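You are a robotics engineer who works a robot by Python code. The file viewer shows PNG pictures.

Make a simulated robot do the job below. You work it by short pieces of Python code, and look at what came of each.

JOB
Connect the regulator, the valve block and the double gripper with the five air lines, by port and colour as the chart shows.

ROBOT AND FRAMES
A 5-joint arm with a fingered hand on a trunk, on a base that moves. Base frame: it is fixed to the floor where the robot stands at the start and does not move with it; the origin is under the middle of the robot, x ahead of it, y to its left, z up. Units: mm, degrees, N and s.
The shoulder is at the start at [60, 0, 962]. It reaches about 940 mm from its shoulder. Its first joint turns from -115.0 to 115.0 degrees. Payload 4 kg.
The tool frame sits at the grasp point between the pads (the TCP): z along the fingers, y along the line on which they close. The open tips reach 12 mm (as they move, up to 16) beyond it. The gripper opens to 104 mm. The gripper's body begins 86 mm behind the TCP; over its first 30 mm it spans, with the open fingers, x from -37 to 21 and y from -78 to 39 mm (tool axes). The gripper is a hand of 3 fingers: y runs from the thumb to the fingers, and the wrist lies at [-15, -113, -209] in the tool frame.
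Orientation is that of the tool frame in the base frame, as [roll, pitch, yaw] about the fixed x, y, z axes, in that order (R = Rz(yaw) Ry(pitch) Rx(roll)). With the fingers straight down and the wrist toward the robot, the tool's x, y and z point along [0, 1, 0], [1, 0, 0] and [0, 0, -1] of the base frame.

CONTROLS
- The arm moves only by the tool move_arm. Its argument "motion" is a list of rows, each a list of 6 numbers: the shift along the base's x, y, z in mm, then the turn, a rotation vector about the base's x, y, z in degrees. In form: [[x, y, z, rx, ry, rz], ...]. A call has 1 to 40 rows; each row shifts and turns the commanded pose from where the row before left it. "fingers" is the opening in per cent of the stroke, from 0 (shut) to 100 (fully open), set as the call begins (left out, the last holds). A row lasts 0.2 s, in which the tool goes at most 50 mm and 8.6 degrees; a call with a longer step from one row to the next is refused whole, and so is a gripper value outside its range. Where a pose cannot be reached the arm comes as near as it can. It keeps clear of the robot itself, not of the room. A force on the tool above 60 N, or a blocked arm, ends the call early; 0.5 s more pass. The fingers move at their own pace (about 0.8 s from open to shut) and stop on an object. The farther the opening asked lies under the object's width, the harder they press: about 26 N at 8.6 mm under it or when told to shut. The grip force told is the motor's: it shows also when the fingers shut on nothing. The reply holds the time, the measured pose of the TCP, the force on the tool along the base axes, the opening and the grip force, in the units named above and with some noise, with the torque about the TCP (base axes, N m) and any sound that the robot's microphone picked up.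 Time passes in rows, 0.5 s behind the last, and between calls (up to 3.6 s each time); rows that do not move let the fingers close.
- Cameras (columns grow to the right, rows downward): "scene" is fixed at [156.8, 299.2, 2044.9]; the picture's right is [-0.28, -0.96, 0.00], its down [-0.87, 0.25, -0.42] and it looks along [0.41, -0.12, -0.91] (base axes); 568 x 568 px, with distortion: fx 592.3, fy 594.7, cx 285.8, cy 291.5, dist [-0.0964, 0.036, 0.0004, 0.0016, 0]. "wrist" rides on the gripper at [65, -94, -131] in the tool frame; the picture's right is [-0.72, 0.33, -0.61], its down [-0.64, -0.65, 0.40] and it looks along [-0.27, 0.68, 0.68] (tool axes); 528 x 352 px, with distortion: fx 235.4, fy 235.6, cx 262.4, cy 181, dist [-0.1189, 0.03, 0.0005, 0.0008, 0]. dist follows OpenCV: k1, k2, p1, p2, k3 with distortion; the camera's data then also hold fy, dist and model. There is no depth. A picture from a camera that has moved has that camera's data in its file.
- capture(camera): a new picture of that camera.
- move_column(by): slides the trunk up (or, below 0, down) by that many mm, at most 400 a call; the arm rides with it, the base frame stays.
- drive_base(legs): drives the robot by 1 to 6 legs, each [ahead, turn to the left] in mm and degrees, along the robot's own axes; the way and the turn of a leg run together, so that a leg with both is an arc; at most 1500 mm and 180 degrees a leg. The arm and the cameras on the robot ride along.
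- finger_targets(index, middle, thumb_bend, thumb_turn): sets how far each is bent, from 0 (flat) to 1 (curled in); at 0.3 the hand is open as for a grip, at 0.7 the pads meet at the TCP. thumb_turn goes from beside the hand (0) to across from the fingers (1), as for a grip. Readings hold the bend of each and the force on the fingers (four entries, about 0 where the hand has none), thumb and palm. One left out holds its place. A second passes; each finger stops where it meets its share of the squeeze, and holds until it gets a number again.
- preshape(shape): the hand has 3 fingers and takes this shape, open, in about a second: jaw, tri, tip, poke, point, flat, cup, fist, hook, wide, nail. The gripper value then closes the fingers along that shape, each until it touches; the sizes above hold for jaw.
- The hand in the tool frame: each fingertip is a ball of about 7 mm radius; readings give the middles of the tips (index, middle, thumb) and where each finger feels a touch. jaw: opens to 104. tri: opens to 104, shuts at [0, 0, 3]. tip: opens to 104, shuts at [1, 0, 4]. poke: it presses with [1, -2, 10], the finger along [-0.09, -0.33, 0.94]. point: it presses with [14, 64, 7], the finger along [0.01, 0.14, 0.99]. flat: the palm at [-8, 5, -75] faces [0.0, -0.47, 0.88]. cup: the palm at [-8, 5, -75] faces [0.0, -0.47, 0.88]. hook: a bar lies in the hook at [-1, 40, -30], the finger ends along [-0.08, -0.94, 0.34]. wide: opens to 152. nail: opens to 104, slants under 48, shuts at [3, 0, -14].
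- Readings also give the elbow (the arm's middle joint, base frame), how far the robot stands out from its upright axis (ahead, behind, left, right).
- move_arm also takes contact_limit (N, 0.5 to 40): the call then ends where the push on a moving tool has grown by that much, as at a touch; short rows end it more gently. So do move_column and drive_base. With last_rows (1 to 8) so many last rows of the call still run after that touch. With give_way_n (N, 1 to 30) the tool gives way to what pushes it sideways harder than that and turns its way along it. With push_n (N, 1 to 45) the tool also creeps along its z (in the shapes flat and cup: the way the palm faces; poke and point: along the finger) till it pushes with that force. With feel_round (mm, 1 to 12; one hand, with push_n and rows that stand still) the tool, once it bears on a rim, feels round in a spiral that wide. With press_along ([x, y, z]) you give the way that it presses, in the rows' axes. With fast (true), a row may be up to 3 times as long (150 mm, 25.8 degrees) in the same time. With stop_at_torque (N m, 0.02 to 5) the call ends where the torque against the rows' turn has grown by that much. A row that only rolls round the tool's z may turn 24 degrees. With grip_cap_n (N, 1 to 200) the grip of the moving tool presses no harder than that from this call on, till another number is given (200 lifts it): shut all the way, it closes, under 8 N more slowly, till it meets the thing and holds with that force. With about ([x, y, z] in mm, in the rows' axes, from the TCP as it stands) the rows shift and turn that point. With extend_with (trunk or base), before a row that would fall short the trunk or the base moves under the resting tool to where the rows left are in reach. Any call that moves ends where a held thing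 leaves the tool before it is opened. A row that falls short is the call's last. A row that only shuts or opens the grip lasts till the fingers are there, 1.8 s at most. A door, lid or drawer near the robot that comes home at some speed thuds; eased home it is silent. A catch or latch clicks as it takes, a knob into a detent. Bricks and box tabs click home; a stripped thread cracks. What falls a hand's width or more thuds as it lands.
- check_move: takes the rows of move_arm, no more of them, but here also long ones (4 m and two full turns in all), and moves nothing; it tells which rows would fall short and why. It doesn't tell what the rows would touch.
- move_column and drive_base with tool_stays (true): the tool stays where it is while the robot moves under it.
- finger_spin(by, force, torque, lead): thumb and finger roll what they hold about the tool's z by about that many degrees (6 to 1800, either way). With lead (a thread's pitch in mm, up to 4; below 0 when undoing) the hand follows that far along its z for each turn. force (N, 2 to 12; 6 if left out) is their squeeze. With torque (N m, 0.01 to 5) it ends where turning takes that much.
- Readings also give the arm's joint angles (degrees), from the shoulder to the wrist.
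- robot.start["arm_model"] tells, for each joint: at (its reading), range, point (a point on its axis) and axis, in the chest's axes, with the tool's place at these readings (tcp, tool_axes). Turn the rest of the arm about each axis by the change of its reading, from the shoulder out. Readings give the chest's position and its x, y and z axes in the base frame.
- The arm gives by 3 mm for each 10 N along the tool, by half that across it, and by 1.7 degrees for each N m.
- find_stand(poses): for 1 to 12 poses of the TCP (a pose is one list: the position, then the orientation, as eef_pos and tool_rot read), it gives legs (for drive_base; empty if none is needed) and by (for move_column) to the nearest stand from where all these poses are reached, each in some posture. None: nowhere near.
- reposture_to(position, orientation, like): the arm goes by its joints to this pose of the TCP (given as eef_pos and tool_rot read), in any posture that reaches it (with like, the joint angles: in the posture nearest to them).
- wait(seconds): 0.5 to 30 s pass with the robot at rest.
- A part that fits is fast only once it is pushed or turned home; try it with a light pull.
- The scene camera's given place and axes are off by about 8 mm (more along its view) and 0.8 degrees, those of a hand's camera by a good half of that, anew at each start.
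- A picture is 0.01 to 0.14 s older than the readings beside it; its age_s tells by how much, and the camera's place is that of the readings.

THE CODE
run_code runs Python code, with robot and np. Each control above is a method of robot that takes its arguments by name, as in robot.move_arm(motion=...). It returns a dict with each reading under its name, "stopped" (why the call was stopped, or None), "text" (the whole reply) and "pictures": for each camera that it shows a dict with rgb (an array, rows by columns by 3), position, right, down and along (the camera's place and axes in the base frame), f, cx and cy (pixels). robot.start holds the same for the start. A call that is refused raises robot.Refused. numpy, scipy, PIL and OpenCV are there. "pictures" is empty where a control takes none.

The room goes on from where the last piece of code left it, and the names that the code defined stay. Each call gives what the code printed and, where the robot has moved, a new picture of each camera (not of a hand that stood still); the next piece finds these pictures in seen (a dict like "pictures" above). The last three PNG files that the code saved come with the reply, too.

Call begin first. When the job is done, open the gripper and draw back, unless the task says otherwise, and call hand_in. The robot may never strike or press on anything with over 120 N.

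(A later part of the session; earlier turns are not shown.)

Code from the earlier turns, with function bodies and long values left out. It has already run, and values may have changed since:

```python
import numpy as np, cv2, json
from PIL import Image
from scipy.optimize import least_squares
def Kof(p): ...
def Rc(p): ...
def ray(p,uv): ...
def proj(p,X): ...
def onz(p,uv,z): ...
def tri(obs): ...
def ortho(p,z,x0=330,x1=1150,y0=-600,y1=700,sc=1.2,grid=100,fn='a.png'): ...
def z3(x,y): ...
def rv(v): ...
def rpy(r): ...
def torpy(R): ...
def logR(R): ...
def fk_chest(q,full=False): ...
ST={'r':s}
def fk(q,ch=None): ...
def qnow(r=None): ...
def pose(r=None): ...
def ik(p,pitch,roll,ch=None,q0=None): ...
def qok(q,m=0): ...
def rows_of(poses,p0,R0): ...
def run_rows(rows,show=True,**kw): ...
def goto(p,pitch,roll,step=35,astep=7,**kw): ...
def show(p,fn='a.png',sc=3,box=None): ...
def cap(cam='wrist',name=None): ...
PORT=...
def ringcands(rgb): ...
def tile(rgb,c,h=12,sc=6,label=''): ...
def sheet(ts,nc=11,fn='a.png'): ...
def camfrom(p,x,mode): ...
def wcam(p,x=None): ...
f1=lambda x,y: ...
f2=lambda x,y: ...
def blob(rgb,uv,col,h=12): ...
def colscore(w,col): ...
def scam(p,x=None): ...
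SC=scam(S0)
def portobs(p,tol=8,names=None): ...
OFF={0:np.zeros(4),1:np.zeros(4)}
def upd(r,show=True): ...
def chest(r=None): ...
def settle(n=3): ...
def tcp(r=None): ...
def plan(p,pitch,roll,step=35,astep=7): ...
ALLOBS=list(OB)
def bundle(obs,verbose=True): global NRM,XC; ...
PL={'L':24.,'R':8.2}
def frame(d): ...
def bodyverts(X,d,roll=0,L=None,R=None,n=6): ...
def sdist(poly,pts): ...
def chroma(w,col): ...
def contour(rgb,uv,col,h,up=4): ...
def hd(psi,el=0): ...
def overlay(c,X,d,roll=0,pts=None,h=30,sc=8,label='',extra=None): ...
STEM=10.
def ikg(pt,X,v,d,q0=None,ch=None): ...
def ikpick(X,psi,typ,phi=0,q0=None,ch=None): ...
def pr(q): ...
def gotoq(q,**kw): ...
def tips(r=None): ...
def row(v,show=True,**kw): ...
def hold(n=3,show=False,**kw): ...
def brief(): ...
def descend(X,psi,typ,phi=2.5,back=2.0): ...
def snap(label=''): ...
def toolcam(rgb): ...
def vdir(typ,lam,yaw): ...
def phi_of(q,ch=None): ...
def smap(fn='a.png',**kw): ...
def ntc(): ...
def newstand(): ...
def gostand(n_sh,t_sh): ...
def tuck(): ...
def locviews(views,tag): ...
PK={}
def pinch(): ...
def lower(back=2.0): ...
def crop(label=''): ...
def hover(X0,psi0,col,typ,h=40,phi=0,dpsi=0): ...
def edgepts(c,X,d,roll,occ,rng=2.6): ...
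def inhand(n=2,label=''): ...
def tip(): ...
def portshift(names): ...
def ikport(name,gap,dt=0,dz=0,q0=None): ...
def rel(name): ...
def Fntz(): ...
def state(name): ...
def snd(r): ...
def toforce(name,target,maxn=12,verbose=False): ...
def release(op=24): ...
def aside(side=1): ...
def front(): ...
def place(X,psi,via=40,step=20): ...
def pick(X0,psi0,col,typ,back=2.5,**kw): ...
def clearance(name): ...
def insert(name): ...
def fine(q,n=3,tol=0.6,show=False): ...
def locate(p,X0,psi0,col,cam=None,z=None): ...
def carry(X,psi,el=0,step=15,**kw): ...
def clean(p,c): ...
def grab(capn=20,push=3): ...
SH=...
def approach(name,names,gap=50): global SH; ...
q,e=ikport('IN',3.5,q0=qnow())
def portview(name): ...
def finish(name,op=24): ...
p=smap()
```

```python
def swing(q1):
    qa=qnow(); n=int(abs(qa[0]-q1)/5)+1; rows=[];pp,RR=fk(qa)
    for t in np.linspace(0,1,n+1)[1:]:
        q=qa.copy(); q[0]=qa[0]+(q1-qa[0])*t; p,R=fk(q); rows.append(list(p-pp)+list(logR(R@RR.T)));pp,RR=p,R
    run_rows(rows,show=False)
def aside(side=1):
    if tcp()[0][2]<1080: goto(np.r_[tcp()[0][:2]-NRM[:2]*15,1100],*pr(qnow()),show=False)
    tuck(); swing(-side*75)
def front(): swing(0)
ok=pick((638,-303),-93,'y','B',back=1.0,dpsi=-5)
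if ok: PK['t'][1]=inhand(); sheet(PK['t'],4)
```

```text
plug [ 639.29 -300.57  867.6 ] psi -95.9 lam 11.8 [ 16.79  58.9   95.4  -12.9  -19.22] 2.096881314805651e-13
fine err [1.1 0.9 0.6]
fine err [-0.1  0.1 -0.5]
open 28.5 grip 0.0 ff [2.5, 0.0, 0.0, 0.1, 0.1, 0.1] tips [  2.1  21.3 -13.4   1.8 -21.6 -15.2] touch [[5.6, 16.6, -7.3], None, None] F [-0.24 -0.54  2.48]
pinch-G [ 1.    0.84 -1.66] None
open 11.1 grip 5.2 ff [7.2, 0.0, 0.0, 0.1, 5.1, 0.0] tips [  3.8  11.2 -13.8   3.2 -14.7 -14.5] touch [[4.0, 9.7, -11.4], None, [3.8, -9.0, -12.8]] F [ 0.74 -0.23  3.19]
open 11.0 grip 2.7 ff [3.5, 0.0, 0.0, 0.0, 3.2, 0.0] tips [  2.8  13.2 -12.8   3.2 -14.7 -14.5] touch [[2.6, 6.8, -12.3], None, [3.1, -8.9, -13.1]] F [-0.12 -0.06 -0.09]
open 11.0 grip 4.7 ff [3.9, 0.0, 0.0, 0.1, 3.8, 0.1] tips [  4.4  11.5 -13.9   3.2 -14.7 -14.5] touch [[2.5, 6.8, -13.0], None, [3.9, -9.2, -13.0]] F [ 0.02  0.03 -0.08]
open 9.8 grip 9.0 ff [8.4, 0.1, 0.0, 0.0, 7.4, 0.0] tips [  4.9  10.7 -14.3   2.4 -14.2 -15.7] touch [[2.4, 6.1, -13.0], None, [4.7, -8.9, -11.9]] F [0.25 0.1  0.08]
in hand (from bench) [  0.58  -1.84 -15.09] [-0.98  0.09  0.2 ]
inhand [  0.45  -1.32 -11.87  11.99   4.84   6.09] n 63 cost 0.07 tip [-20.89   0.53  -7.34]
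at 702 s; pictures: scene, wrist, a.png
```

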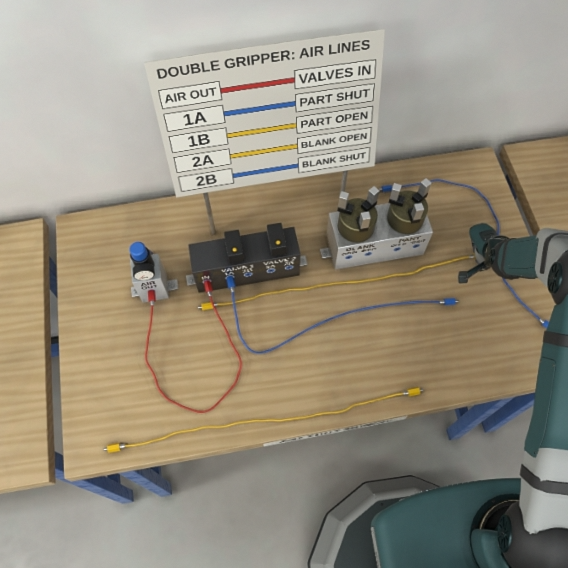

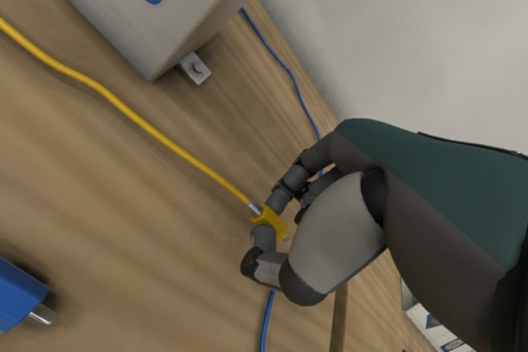

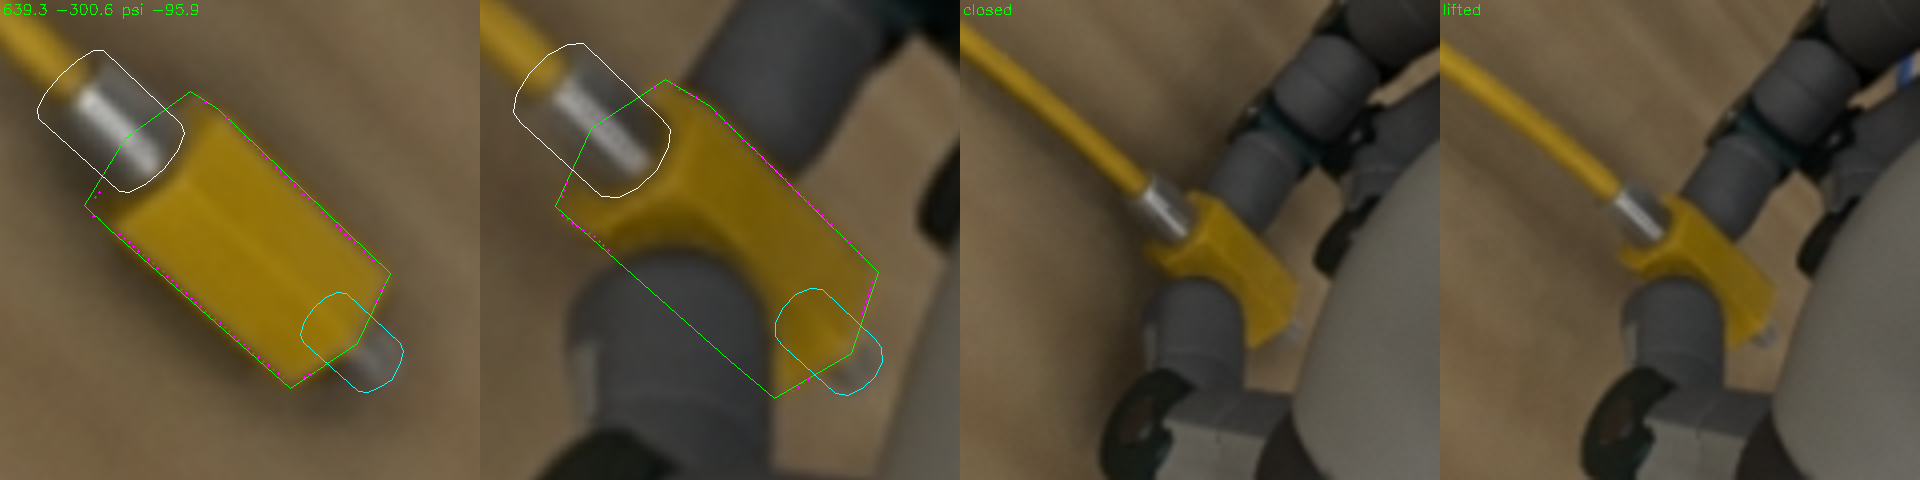

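```python
hold(5,fingers=0,grip_cap_n=200); brief()
def trypath(wps):
    q=qnow(); out=[]
    for X,ps,el in wps:
        q,e=ikg(PK['Xt'],np.array(X,float),PK['vt'],hd(ps,el),q); print(X,ps,el,q.round(),'pitch %.0f'%pr(q)[0],'e %.1f'%e); out.append((q,e))
    return out
W=[([630,-330,960],-96,10),([625,-345,1060],-96,28),([622,-350,1180],-96,48),([620,-340,1300],-96,65),([615,-320,1420],-96,80),([605,-290,1560],-96,89)]
o=trypath(W)
if all(e<0.5 for q,e in o):
    for q,e in o[:4]:
        r=gotoq(q,step=12,show=False); print(r['opening'],r['gripper_force'],r['contact_force'],r['stopped'])
        if r['stopped']: break
```

```text
open 9.3 grip 12.3 ff [10.1, 0.0, 0.0, 0.0, 8.9, 0.0] tips [  3.5  11.5 -14.6   2.4 -14.2 -15.7] touch [[2.9, 5.9, -13.4], None, [2.6, -8.4, -12.3]] F [ 0.29  0.13 -0.06]
[630, -330, 960] -96 10 [ 19.  47. 110. -33. -25.] pitch 124 e 0.0
[625, -345, 1060] -96 28 [ 20.  39. 119. -53. -37.] pitch 105 e 0.0
[622, -350, 1180] -96 48 [ 20.  26. 123. -56. -54.] pitch 93 e 0.0
[620, -340, 1300] -96 65 [ 18.  14. 123. -51. -70.] pitch 86 e 0.0
[615, -320, 1420] -96 80 [ 16.   3. 119. -41. -84.] pitch 81 e 0.0
[605, -290, 1560] -96 89 [ 14.  -7. 109. -24. -92.] pitch 78 e 0.0
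9.3 11.2 [-1.2, -0.3, 0.0] None
9.3 12.0 [0.1, 0.0, -0.7] None
9.2 11.7 [0.3, 0.4, -0.3] None
9.2 11.6 [-0.4, 0.3, 0.0] None
at 713 s; pictures: scene, wrist
```

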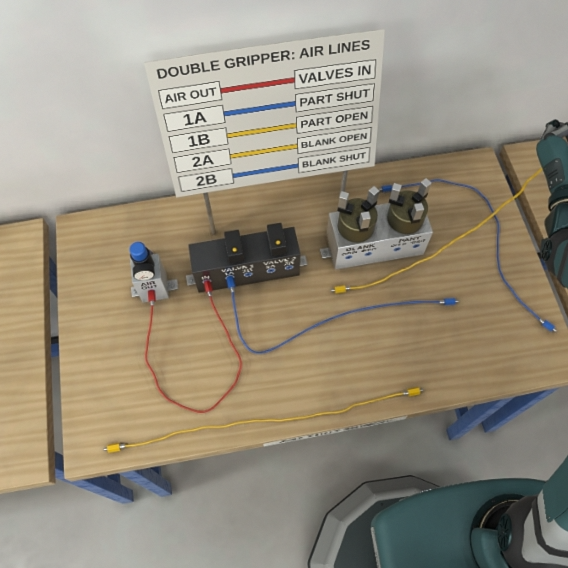

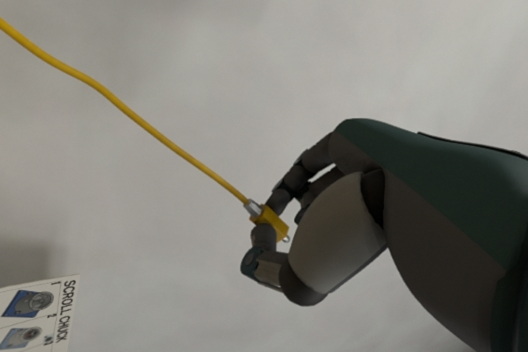

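```python
for q,e in o[4:]:
    r=gotoq(q,step=10,show=False); print(r['opening'],r['gripper_force'],r['contact_force'],r['stopped'])
upd(robot.drive_base(legs=[[-60,0]])); upd(robot.drive_base(legs=[[-70,0]])); newstand()
W=[([520,-100,1560],-96,89),([520,215,1560],-96,89),([520,210,1495],-96,88),([500,120,1440],-100,80),([470,10,1330],-100,70),([450,-110,1200],-98,55),([450,-220,1060],-92,35),([470,-300,940],-92,15),([480,-322,890],-92,3)]
o=trypath(W); brief()
```

```text
9.2 11.3 [-1.1, -0.1, -0.5] None
9.1 11.6 [-0.9, -0.2, -0.5] None
t 720.8 p [ 551.51 -291.91 1563.7 ] F [-0.5, -0.3, -0.7] open 9.1 11.1 q [ 13.6  -6.8 108.6 -24.  -92.2] stop: None
t 722.4 p [ 481.94 -278.44 1563.32] F [-0.1, 0.3, -0.3] open 9.1 11.7 q [ 13.6  -6.8 108.6 -24.  -92.2] stop: None
[520, -100, 1560] -96 89 [ -4.  -8. 110. -25. -92.] pitch 78 e 0.0
[520, 215, 1560] -96 89 [-35.  -1. 104. -26. -92.] pitch 77 e 0.0
[520, 210, 1495] -96 88 [-34.   1. 112. -37. -92.] pitch 77 e 0.0
[500, 120, 1440] -100 80 [-26.  -2. 127. -52. -84.] pitch 73 e 0.0
[470, 10, 1330] -100 70 [-15.   5. 142. -76. -74.] pitch 71 e 0.0
[450, -110, 1200] -98 55 [ -1.  25. 145. -95. -57.] pitch 75 e 0.0
[450, -220, 1060] -92 35 [ 12.  39. 136. -79. -41.] pitch 96 e 0.0
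[470, -300, 940] -92 15 [ 19.  48. 115. -39. -31.] pitch 124 e 0.0
[480, -322, 890] -92 3 [ 21.  55.  95.  -4. -29.] pitch 147 e 0.0
open 9.1 grip 11.7 ff [10.1, 0.0, 0.0, 0.1, 9.0, 0.0] tips [  2.5   9.3 -13.4   2.4 -14.2 -15.7] touch [[2.7, 6.5, -10.6], None, [2.8, -9.1, -12.1]] F [-0.09  0.18 -0.66]
at 723 s; pictures: scene, wrist
```

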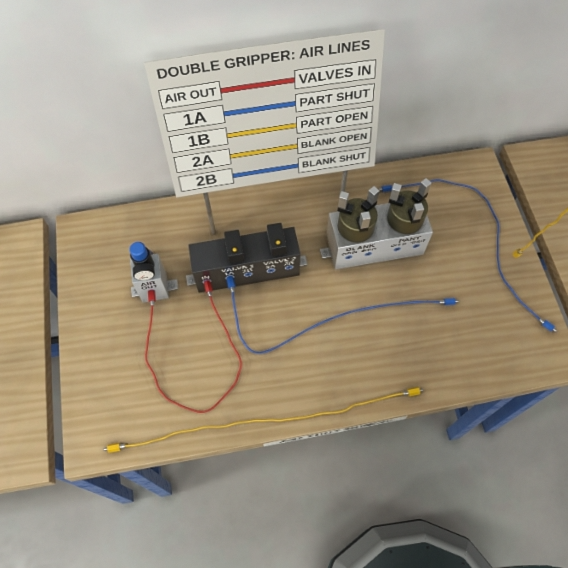

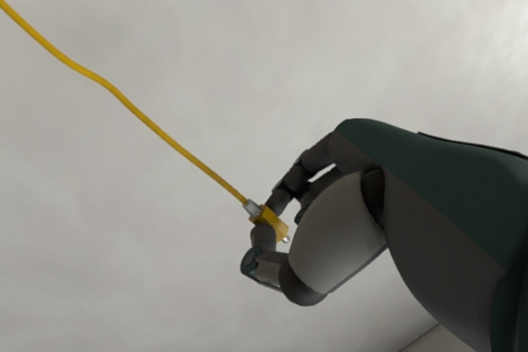

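```python
for q,e in o[:2]:
    r=gotoq(q,step=9,astep=2,show=False); print(r['opening'],r['gripper_force'],r['stopped'])
ims=[]
for i in range(4):
    upd(robot.wait(seconds=2.4),False); ims.append(cap('scene')['rgb'][200:450,150:400])
Image.fromarray(np.hstack(ims)).resize((1600,400),Image.BICUBIC).save('a.png'); print(proj(SC,[[520,215,945],[520,215,868]]))
```

```text
9.1 12.0 None
9.1 12.1 None
[[271.61 360.13]
 [272.41 371.97]]
at 748 s; pictures: scene, wrist, a.png
```

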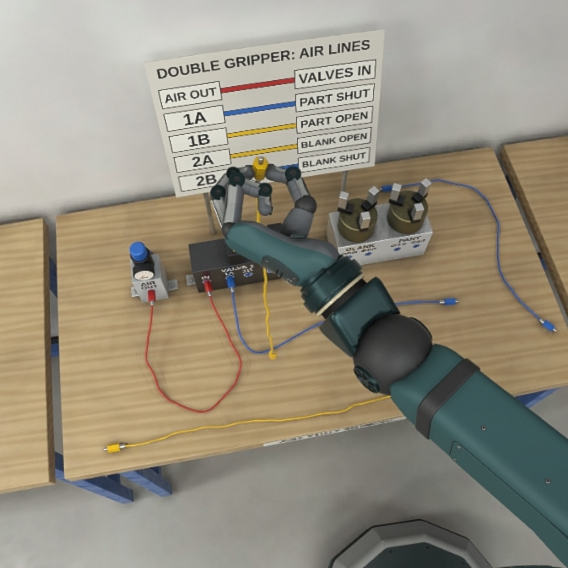

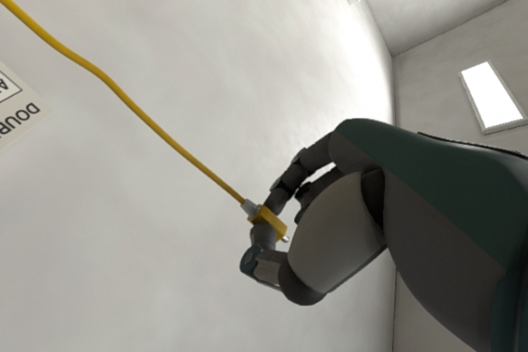

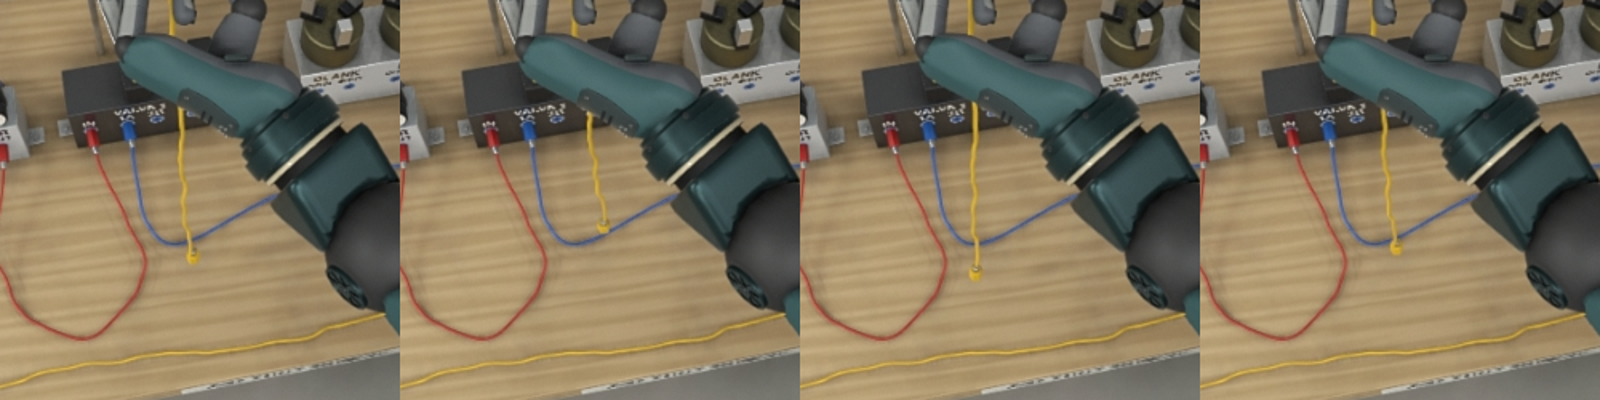

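```python
upd(robot.wait(seconds=8),False)
W=[([505,210,1520],-96,89),([505,208,1488],-96,88),([492,150,1460],-100,84),([478,90,1415],-100,80),([460,0,1330],-100,70),([450,-110,1200],-98,55)]
o=trypath(W)
gotoq(o[0][0],step=5,show=False); gotoq(o[1][0],step=2,show=False); upd(robot.wait(seconds=2),False); p1=cap('scene')
for q,e in o[2:]:
    r=gotoq(q,step=9,astep=4,show=False); print(r['opening'],r['gripper_force'],r['stopped'])
p=smap(x1=800)
```

```text
[505, 210, 1520] -96 89 [-35.  -3. 112. -32. -92.] pitch 77 e 0.0
[505, 208, 1488] -96 88 [-35.  -1. 116. -38. -92.] pitch 76 e 0.0
[492, 150, 1460] -100 84 [-30.  -4. 125. -46. -88.] pitch 74 e 0.0
[478, 90, 1415] -100 80 [-24.  -4. 134. -57. -84.] pitch 73 e 0.0
[460, 0, 1330] -100 70 [-14.   4. 144. -76. -74.] pitch 71 e 0.0
[450, -110, 1200] -98 55 [ -1.  25. 145. -95. -57.] pitch 75 e 0.0
8.8 12.1 None
8.8 11.5 None
8.8 11.1 None
8.8 11.7 None
at 780 s; pictures: scene, wrist, a.png
```

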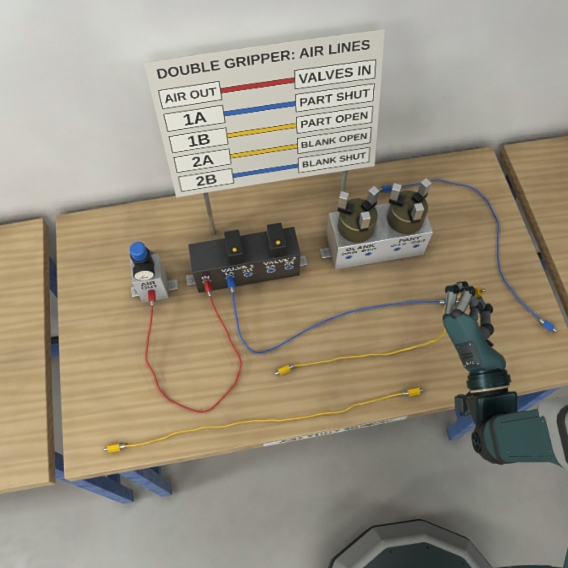

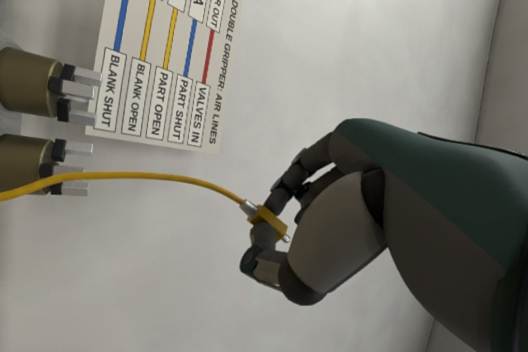

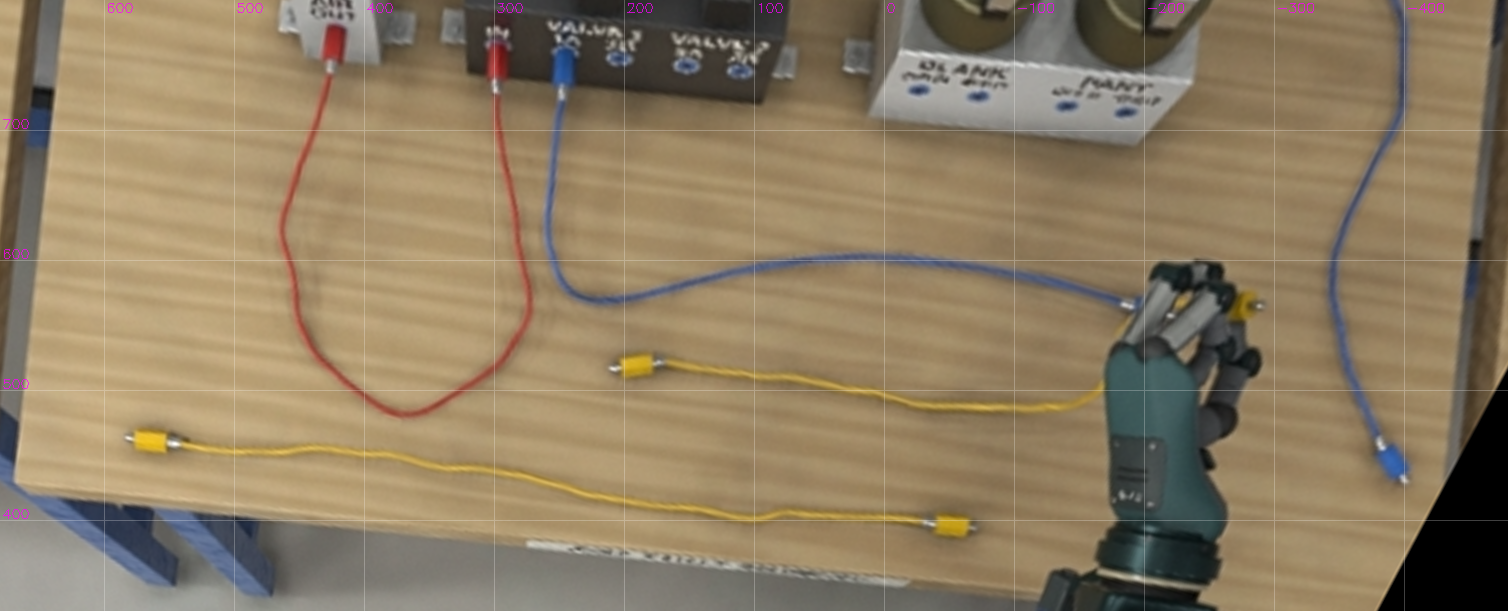

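```python
W=[([430,-200,1070],-94,35),([430,-285,950],-90,15)]
o=trypath(W)
for q,e in o:
    r=gotoq(q,step=9,astep=4,show=False); print(r['opening'],r['gripper_force'],r['stopped'])
place((455,-325),-96,step=10)
aside(-1); p=smap(x1=800)
```

```text
[430, -200, 1070] -94 35 [ 11.  39. 141. -89. -40.] pitch 91 e 0.0
[430, -285, 950] -90 15 [ 20.  43. 123. -38. -34.] pitch 127 e 0.0
8.8 11.6 None
8.7 11.6 None
place lam 21.25280139287304 held 11.942481312277257 dz 2.8806041176606847
open 31.7 grip 0.1 ff [0.1, 0.0, 0.0, 0.0, 0.0, 0.1] tips [  1.9  22.6 -14.1   2.4 -23.1 -14.6] touch None F [-0.03 -0.09  0.53]
at 804 s; pictures: scene, wrist, a.png
```

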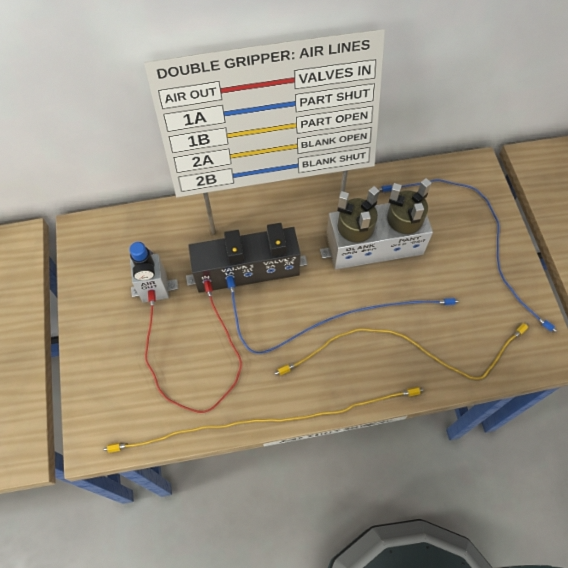

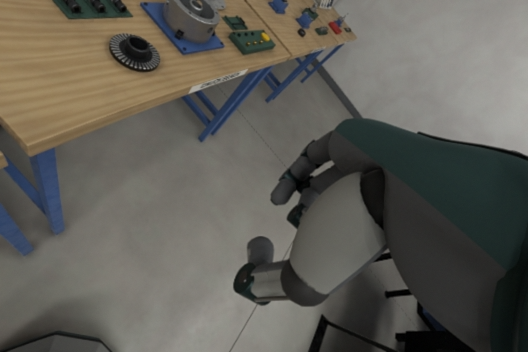

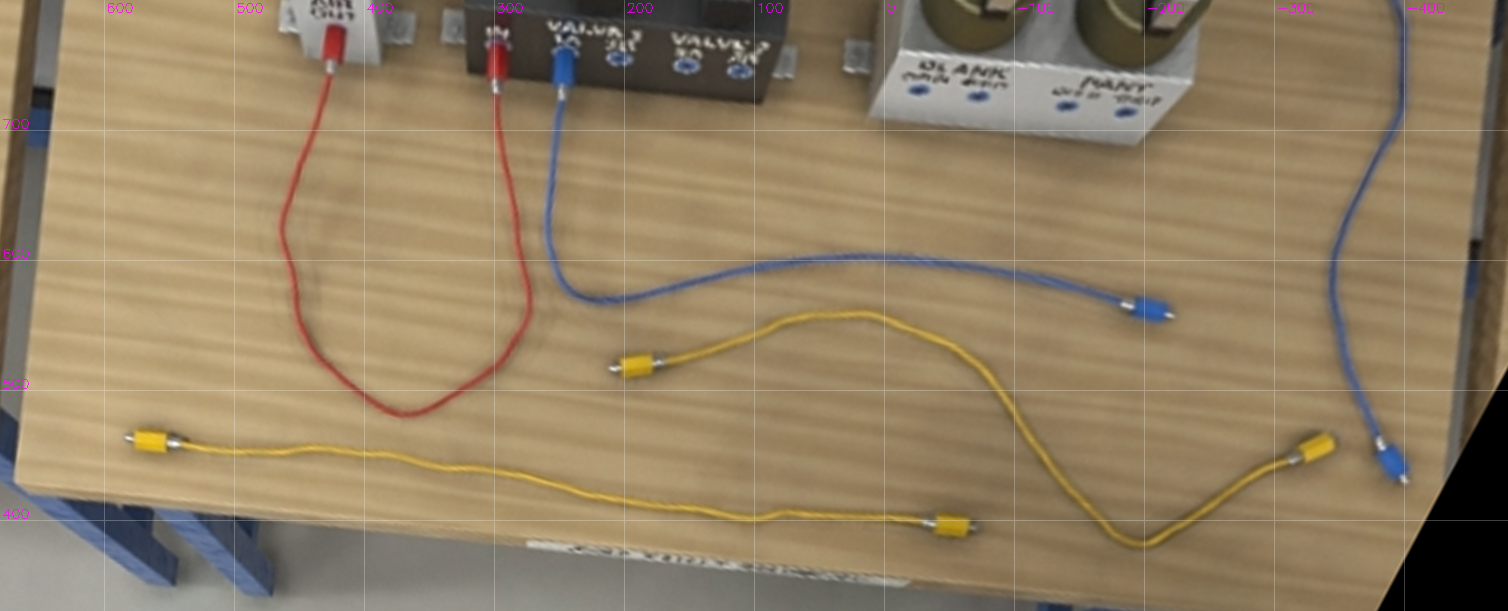

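```python
def grab(capn=200,push=3):
    r=hold(8,push_n=push,press_along=[0,0,-1],fingers=0,grip_cap_n=5)
    r=hold(3,push_n=push,press_along=[0,0,-1]); brief()
    p,R=tcp(); PK['Xt']=R.T@(PK['X']-p); PK['vt']=R.T@hd(PK['psi']); PK['t'].append(crop('closed'))
    if not(7<r['opening']<17 and r['gripper_force']>2): print('BAD GRIP'); return False
    r=run_rows([[0,0,8,0,0,0]]*3,show=False)
    if r['stopped']: return False
    for g in (11,capn): r=hold(5,fingers=0,grip_cap_n=g)
    brief(); print('in hand (from bench)',PK['Xt'],PK['vt']); PK['Xb']=PK['Xt'].copy(); PK['t'].append(crop('lifted')); return r['opening']>5
front(); hold(3,fingers=27); n,t,h=ntc(); upd(robot.drive_base(legs=[[float(30-n),0]])); newstand(); print(ntc())
locviews([([620,40,985],138,10),([600,-120,985],140,10)],'j'); bundle(ALLOBS,False); print(OFF[ST['stand']])
hover((518,190),96,'y','A'); sheet(PK['t'],1)
```

```text
t 810.1 p [ 499.18  -94.68 1167.72] F [0.1, 0.1, -0.1] open 27.7 0.1 q [  0.1  -6.5 134.4  15.1   0.4] stop: None
(np.float64(32.09698177768567), np.float64(-25.195334794593926), np.float64(-9.677078174413642))
j0 [('1A', [-7.9, 2.1]), ('1B', [0.1, -0.3]), ('2A', [0.1, -0.3]), ('2B', [0.2, -0.3]), ('g1', [0.1, -0.7]), ('g4', [0.1, -0.1])]
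j1 [('g1', [-0.1, -0.5]), ('g2', [-0.1, -0.5]), ('g3', [-0.0, -0.3]), ('g4', [0.1, -0.4])]
[-0.13 -0.41 -0.39  0.02]
plug [518.41 190.81 867.6 ] psi 97.8 lam 13.5 [-34.65  52.09 122.56 -33.69  21.68] 4.035190447567412e-13
at 823 s; pictures: scene, wrist, a.png
```

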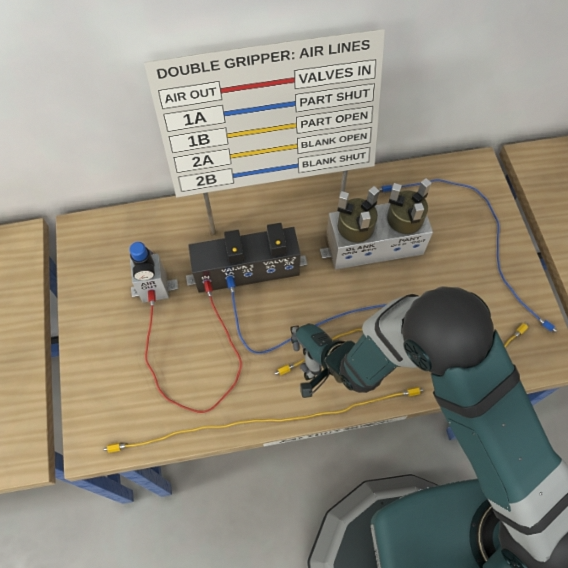

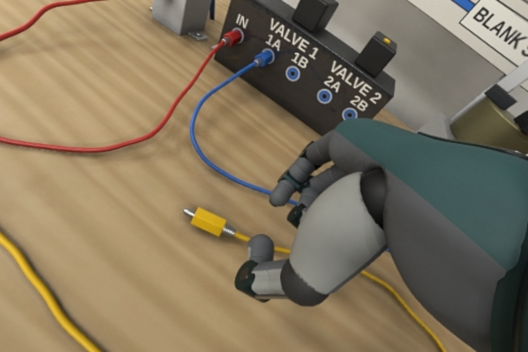

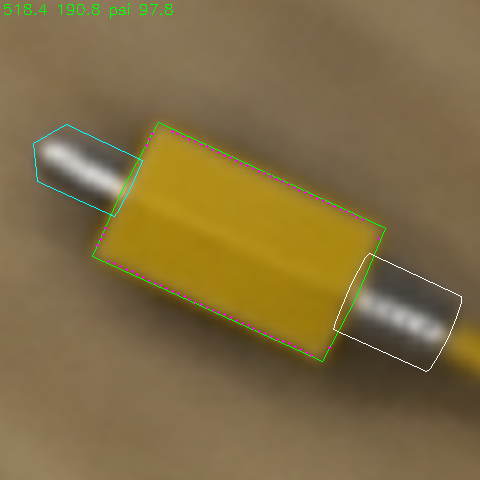

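```python
def inhand(n=2,label=''):
    typ,col=PK['typ'],PK['col']; rgb=np.mean([cap()['rgb'] for i in range(n)],0).round().astype(np.uint8); c=toolcam(rgb); c['col']=col
    X0=PK['Xt'];v0=PK['vt']; l0=np.degrees(np.arctan2(v0[2],abs(v0[0]))); y0=0.8*np.degrees(np.arcsin(v0[1]))
    occ=[(proj(c,[2.4,-14,-14.7])[0],14.0),(proj(c,[2.4,-22,-16])[0],14.0)]
    pri=lambda x:np.r_[(x[1]+1.8)/0.6,(x[2]+12.3)/1.0,(x[0]-X0[0])/4,(x[4]-y0)/2.5,(x[3]-l0)/6]
    best=None
    for ro in (10,30,50):
        x=np.r_[X0[0],-1.6,-12,l0,y0,ro]
        for it,rng in enumerate((4,3,2.6,2.6)):
            E=edgepts(c,x[:3],vdir(typ,x[3],x[4]),x[5],occ,rng)
            r=least_squares(lambda x:np.r_[sdist(proj(c,bodyverts(x[:3],vdir(typ,x[3],x[4]),x[5])),E)/0.8,pri(x),(x[5]-ro)/15],x,loss='soft_l1'); x=r.x
        if best is None or r.cost/len(E)<best[0]: best=(r.cost/len(E),x,E)
    _,x,E=best; PK['Xt']=x[:3].copy(); PK['vt']=vdir(typ,x[3],x[4]); PK['roll']=x[5]
    print('inhand',x,'n',len(E),'cost %.2f'%best[0],'tip',PK['Xt']+PK['vt']*(PL['L']/2+STEM))
    return overlay(c,x[:3],PK['vt'],x[5],E,30,8,label)
def take(name,back=3.0,dpsi=0):
    global SH
    PK['dpsi']=dpsi; lower(back); ok=False
    if ST['r']['finger forces'][1]<0.7 and (pinch()-PK['G'])[2]<2.5:
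        ok=grab()
        if ok:
            PK['t'].append(inhand()); SH=np.zeros(3)
            if name: clearance(name)
    else: print('NOT DOWN')
    sheet(PK['t'][1:],4); return ok
ok=take('1B',3.0,-6)
```

```text
fine err [ 0.1 -1.4 -0.2]
fine err [ 0.3  0.5 -0.2]
open 28.6 grip 0.0 ff [0.8, 0.0, 0.0, 0.0, 2.5, 0.0] tips [  1.8  20.3 -13.6   2.  -21.5 -14.6] touch [[-3.1, 15.9, -8.0], None, [-2.0, -23.9, -8.4]] F [0.64 0.1  2.73]
pinch-G [0.47 0.57 0.65] None
open 11.4 grip 5.3 ff [6.5, 0.0, 0.0, 0.1, 6.9, 0.0] tips [  4.   11.2 -14.8   3.1 -15.7 -16.1] touch [[1.6, 8.0, -12.2], None, [2.3, -10.2, -12.9]] F [-0.84 -0.2   3.2 ]
open 8.4 grip 12.1 ff [11.4, 0.0, 0.0, 0.0, 10.5, 0.1] tips [  3.2  10.3 -13.5   2.5 -13.4 -15.5] touch [[3.0, 6.0, -13.5], None, [1.0, -9.1, -12.5]] F [ 0.07  0.01 -0.13]
in hand (from bench) [  4.98  -1.26 -13.81] [ 0.94 -0.1   0.31]
inhand [  4.2   -1.9  -11.73  18.28  -3.74  54.62] n 59 cost 0.01 tip [24.95 -3.33 -4.87]
1B [-30.14  62.63  72.67  31.07 131.56] 1.668042484485092e-13 phi 45.2
   cam [ 16. -30. 157.]   wrist [-83. -47. 210.]   thenar [ -4. -17.  56.]   pip [-19. -48. -11.]   mid [-38. -14.   2.]   body [-72. -39.  42.]   body2 [-58. -46.   5.]   body3 [-75. -67.  14.]
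at 840 s; pictures: scene, wrist, a.png
```

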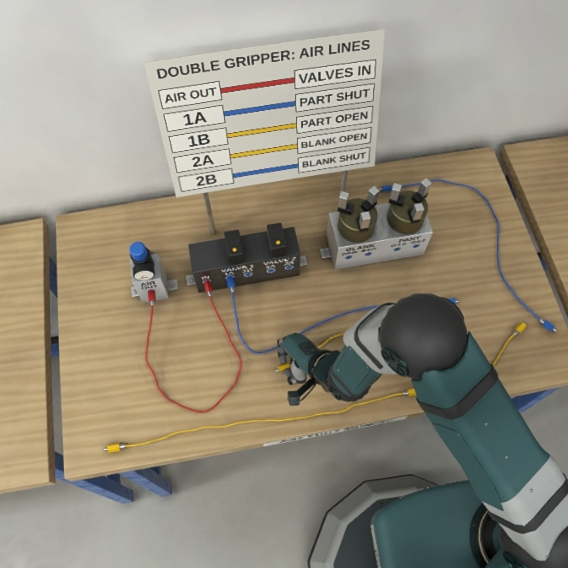

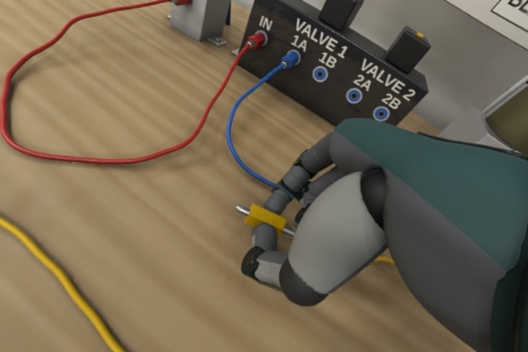

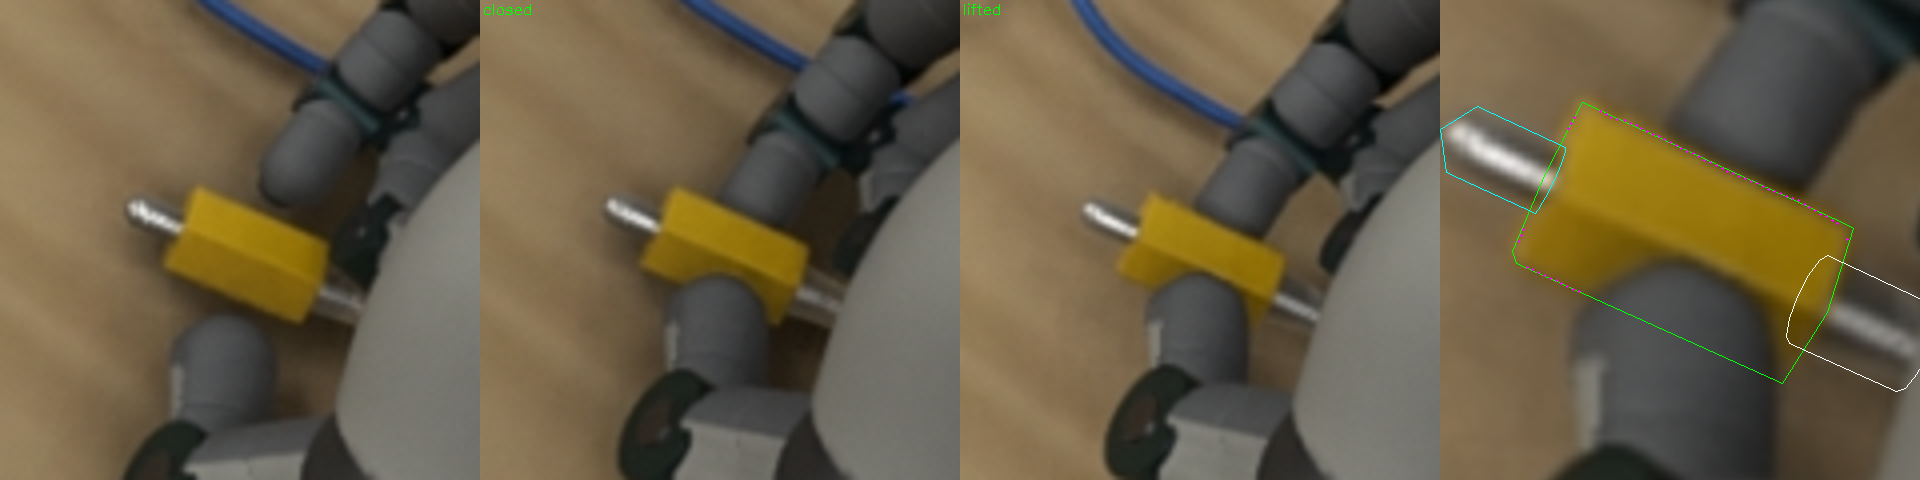

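```python
carry([530,192,935],85,step=10); carry([575,200,950],55,step=10); carry([620,210,945],20,step=10); carry([645,215,935],0,step=10)
def approach(name,names,gap=50):
    global SH
    SH=np.zeros(3); q,e=ikport(name,gap,q0=qnow()); assert e<0.5; gotoq(q,step=12,show=False); settle(); brief()
    t=inhand(); PK['t']=[t]; lam=np.degrees(np.arcsin(PK['vt'][2]))
    sh=portshift(names); SH=sh if sh is not None else np.zeros(3); clearance(name)
    if lam<(19 if PK['typ']=='B' else 14): print('LEAN TOO SMALL',lam); return False
    q,e=ikport(name,15,q0=qnow()); gotoq(q,step=8,show=False); fine(q,3,0.7)
    q,e=ikport(name,4,q0=qnow()); gotoq(q,step=4,show=False); fine(q,3,0.7); state(name); PK['t']=[t,portview(name),crop('gap4')]; return True
ok=approach('1B',['1B','2A','2B'],gap=50); sheet(PK['t'],3)
```

```text
[-33.  40. 119.  -5.  40.] phi 16 open 8.1 None
[-32.  43. 105.  17.  71.] phi 31 open 8.1 None
[-33.  47.  97.  24. 107.] phi 40 open 8.1 None
[-33.  51.  93.  23. 128.] phi 44 open 8.1 None
open 8.1 grip 11.5 ff [11.1, 0.0, 0.0, 0.0, 10.8, 0.0] tips [  3.2  10.3 -13.5   2.5 -13.4 -15.5] touch [[3.4, 5.9, -14.2], None, [3.1, -9.2, -13.1]] F [-0.1  -0.09 -0.24]
inhand [  4.52  -1.94 -12.    17.49  -3.11  54.15] n 44 cost 0.07 tip [25.37 -3.13 -5.43]
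ports ['1B', '2A'] shift n,t,z [-0.39 -0.06  0.53]
1B [-30.12  62.64  72.49  31.48 130.51] 3.623300117236106e-13 phi 44.9
   cam [ 17. -29. 158.]   wrist [-82. -47. 211.]   thenar [ -5. -17.  57.]   pip [-19. -48. -10.]   mid [-38. -14.   3.]   body [-72. -40.  43.]   body2 [-57. -46.   5.]   body3 [-74. -68.  15.]
fine err [-0.   0.8  0.2]
fine err [ 0.1  0.4 -0.2]
rel [-3.81  0.42 -0.26 -0.   -0.19] F [-0.21 -0.01 -0.17] open 8.0 grip 11.4 ff [10.9, 0.0, 0.1, 0.1, 10.7, 0.0] None []
at 859 s; pictures: scene, wrist, a.png
```

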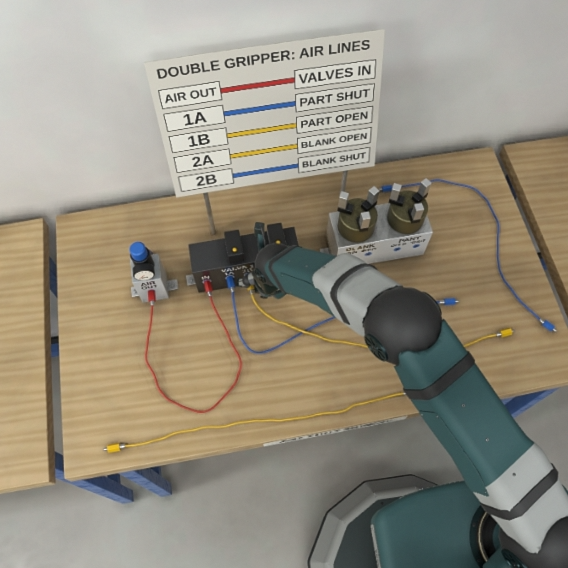

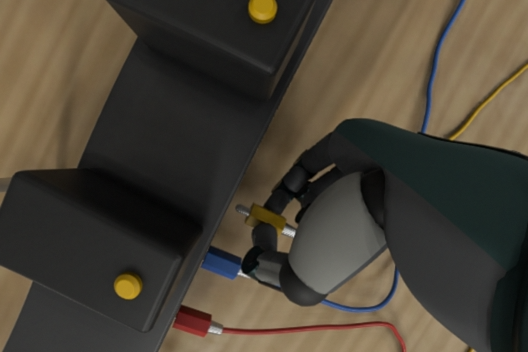

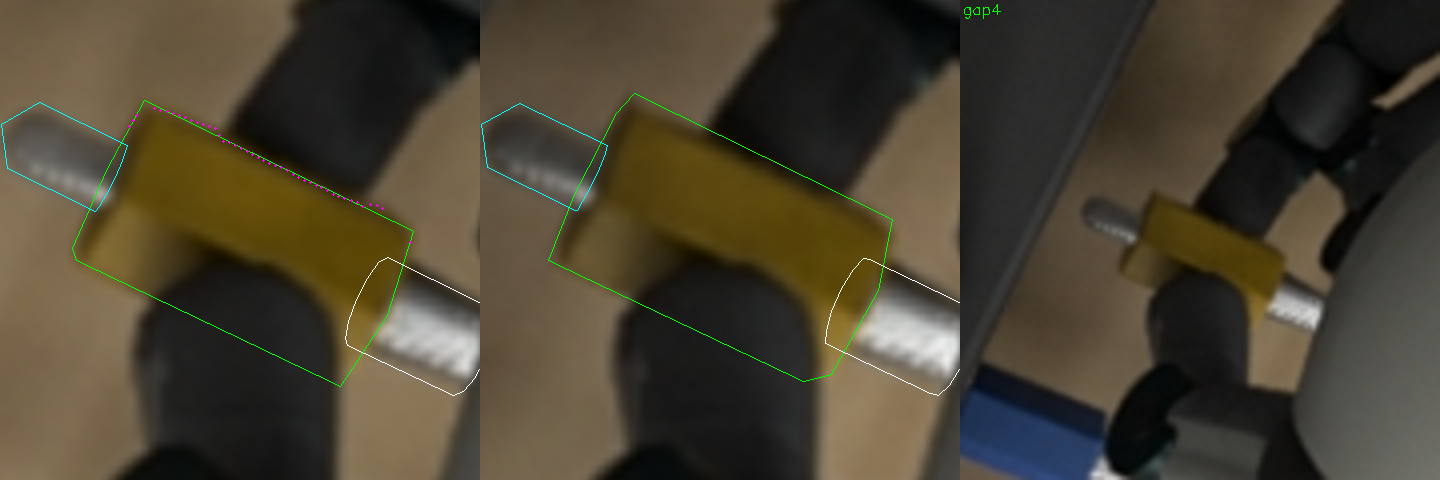

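```python
ok=insert('1B'); brief()
if ok:
    p=finish('1B',23); show(p,'b.png',2,(100,100,400,330)); aside(1); p=smap(x1=800)
else: sheet(PK['t'],4)
```

```text
[-3.1 -0.5  0.1] [-0.1  0.2 -0.2] 12 
[-1.3 -0.8 -0.6] [ 0.1 -0.   0.1] 12 
[0.6 0.2 0.2] [-0.9  0.1 -0.8] 12 
[ 2.2 -0.2  0.1] [-2.1 -0.9 -2.1] 26 
[3.7 0.7 0.7] [-4.7 -0.1 -1.4] 26 
[ 5.  -0.8 -1. ] [-6.9 -0.6 -1.7] 26 
[ 6.2 -0.  -0.8] [-8.7 -0.7 -1.6] 26 
[ 6.6 -0.9 -2. ] [-10.7   0.6  -0.8] 26 
[ 7.  -0.5 -0.7] [-11.6   0.9  -0.6] 26 
SNAP
[10.  -0.3 -0.4] [-9.6  2.2  0. ] 26 
[11.   0.3 -0.4] [-10.7   1.4   0. ] 26 
[11.9  0.7 -1.4] [-15.8   2.3   0.2] 26 
open 7.3 grip 26.3 ff [23.2, 0.0, 0.2, 0.1, 27.3, 0.1] tips [  3.   10.3 -13.7   1.9 -12.5 -16.4] touch [[3.3, 6.2, -15.0], None, [3.3, -7.4, -12.6]] F [-15.43   3.97   0.17]
rel [ 8.04  2.35 -1.38  0.08 -0.03] F [ 4.07  1.08 -0.33] open 6.6 grip 26.0 ff [23.2, 0.1, 0.1, 0.1, 27.4, 0.0] None []
rel [10.66  1.44 -1.29  0.09  0.02] F [-0.6   2.24  2.5 ] open 6.6 grip 26.4 ff [24.3, 0.0, 0.0, 0.0, 27.7, 0.1] None []
open 25.5 grip 0.0 ff [0.0, 0.0, 0.1, 0.0, 0.0, 0.0] tips [  1.3  19.9 -13.6   1.3 -20.4 -15. ] touch None F [-0.27  0.74  1.16]
after [ 0.03 -0.3   0.1 ]
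at 901 s; pictures: scene, wrist, b.png, a.png
```

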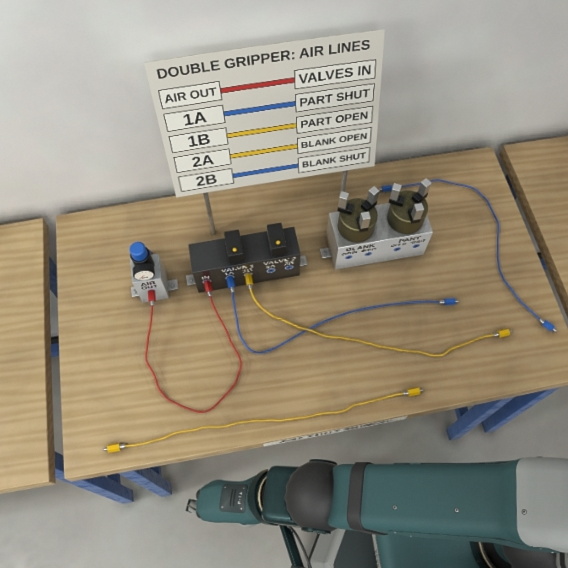

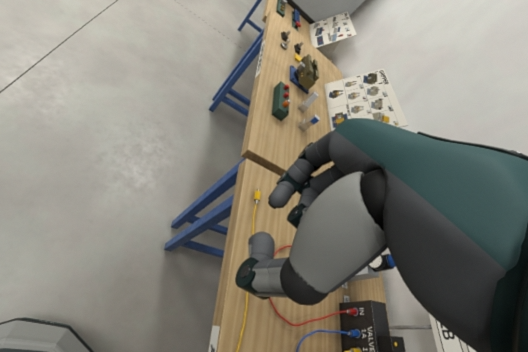

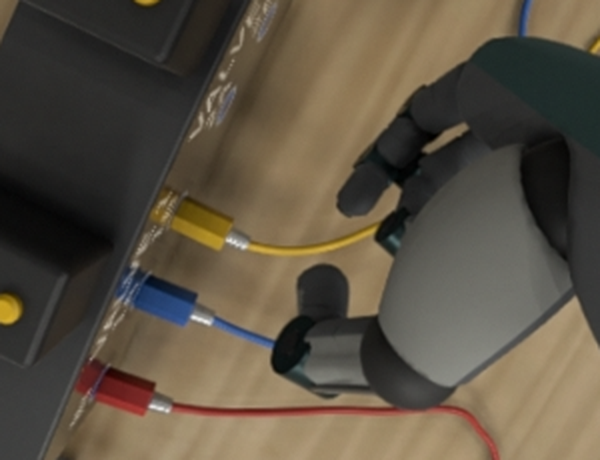

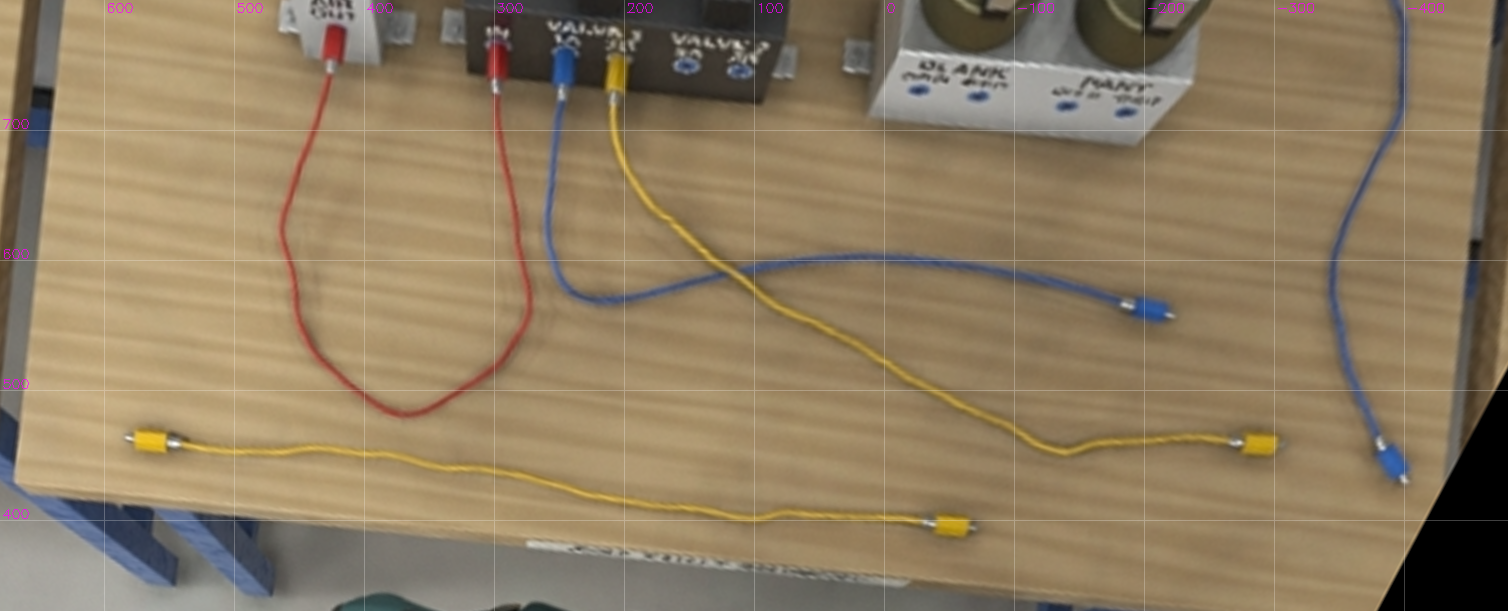

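```python
front()
hover((562,-207),-103,'b','B')
if take(None,1.0,0):
    place((605,-200),-68,step=10)
    hover((605,-200),-78,'b','B'); sheet(PK['t'],1,'b.png')
```

```text
plug [ 559.86 -201.93  867.6 ] psi -103.2 lam 5.5 [ 10.87  51.33 118.65 -27.34  -9.14] 3.36713473690488e-13
fine err [-0.1  0.2 -0.3]
fine err [-0.3  0.6  0.2]
open 28.3 grip 0.0 ff [3.0, 0.1, 0.0, 0.1, 0.0, 0.0] tips [  2.3  21.3 -14.1   1.5 -23.1 -15.4] touch [[6.4, 17.2, -7.0], None, None] F [0.38 0.22 2.64]
pinch-G [ 0.14 -1.3   0.01] None
open 11.0 grip 5.0 ff [7.2, 0.1, 0.0, 0.0, 6.0, 0.0] tips [  3.   11.  -14.4   3.6 -15.2 -15.1] touch [[3.3, 8.1, -12.2], None, [3.2, -8.4, -13.4]] F [0.27 1.3  3.56]
open 7.2 grip 26.1 ff [23.0, 0.0, 0.0, 0.1, 23.0, 0.0] tips [  2.4   8.9 -13.3   2.2 -12.6 -15.6] touch [[2.9, 5.9, -14.2], None, [1.0, -9.3, -13.6]] F [ 0.04  0.15 -0.15]
in hand (from bench) [  3.61  -0.8  -14.95] [-1.   0.   0.1]
inhand [  2.07  -1.22 -13.24   2.62   0.83   9.28] n 59 cost 0.02 tip [-19.81  -0.9  -12.24]
place lam 36.398176279453736 held 2.6203475767649675 dz 12.343078843344255
open 31.2 grip 0.0 ff [0.1, 0.0, 0.0, 0.0, 0.1, 0.0] tips [  2.1  23.2 -13.6   1.9 -23.7 -14.4] touch None F [ 0.18 -0.15 -0.1 ]
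plug [ 599.56 -207.8   867.6 ] psi -82.7 lam 21.1 [  8.6   53.96 112.85 -28.64 -32.64] 2.1513396320272944e-13
at 935 s; pictures: scene, wrist, a.png, b.png
```

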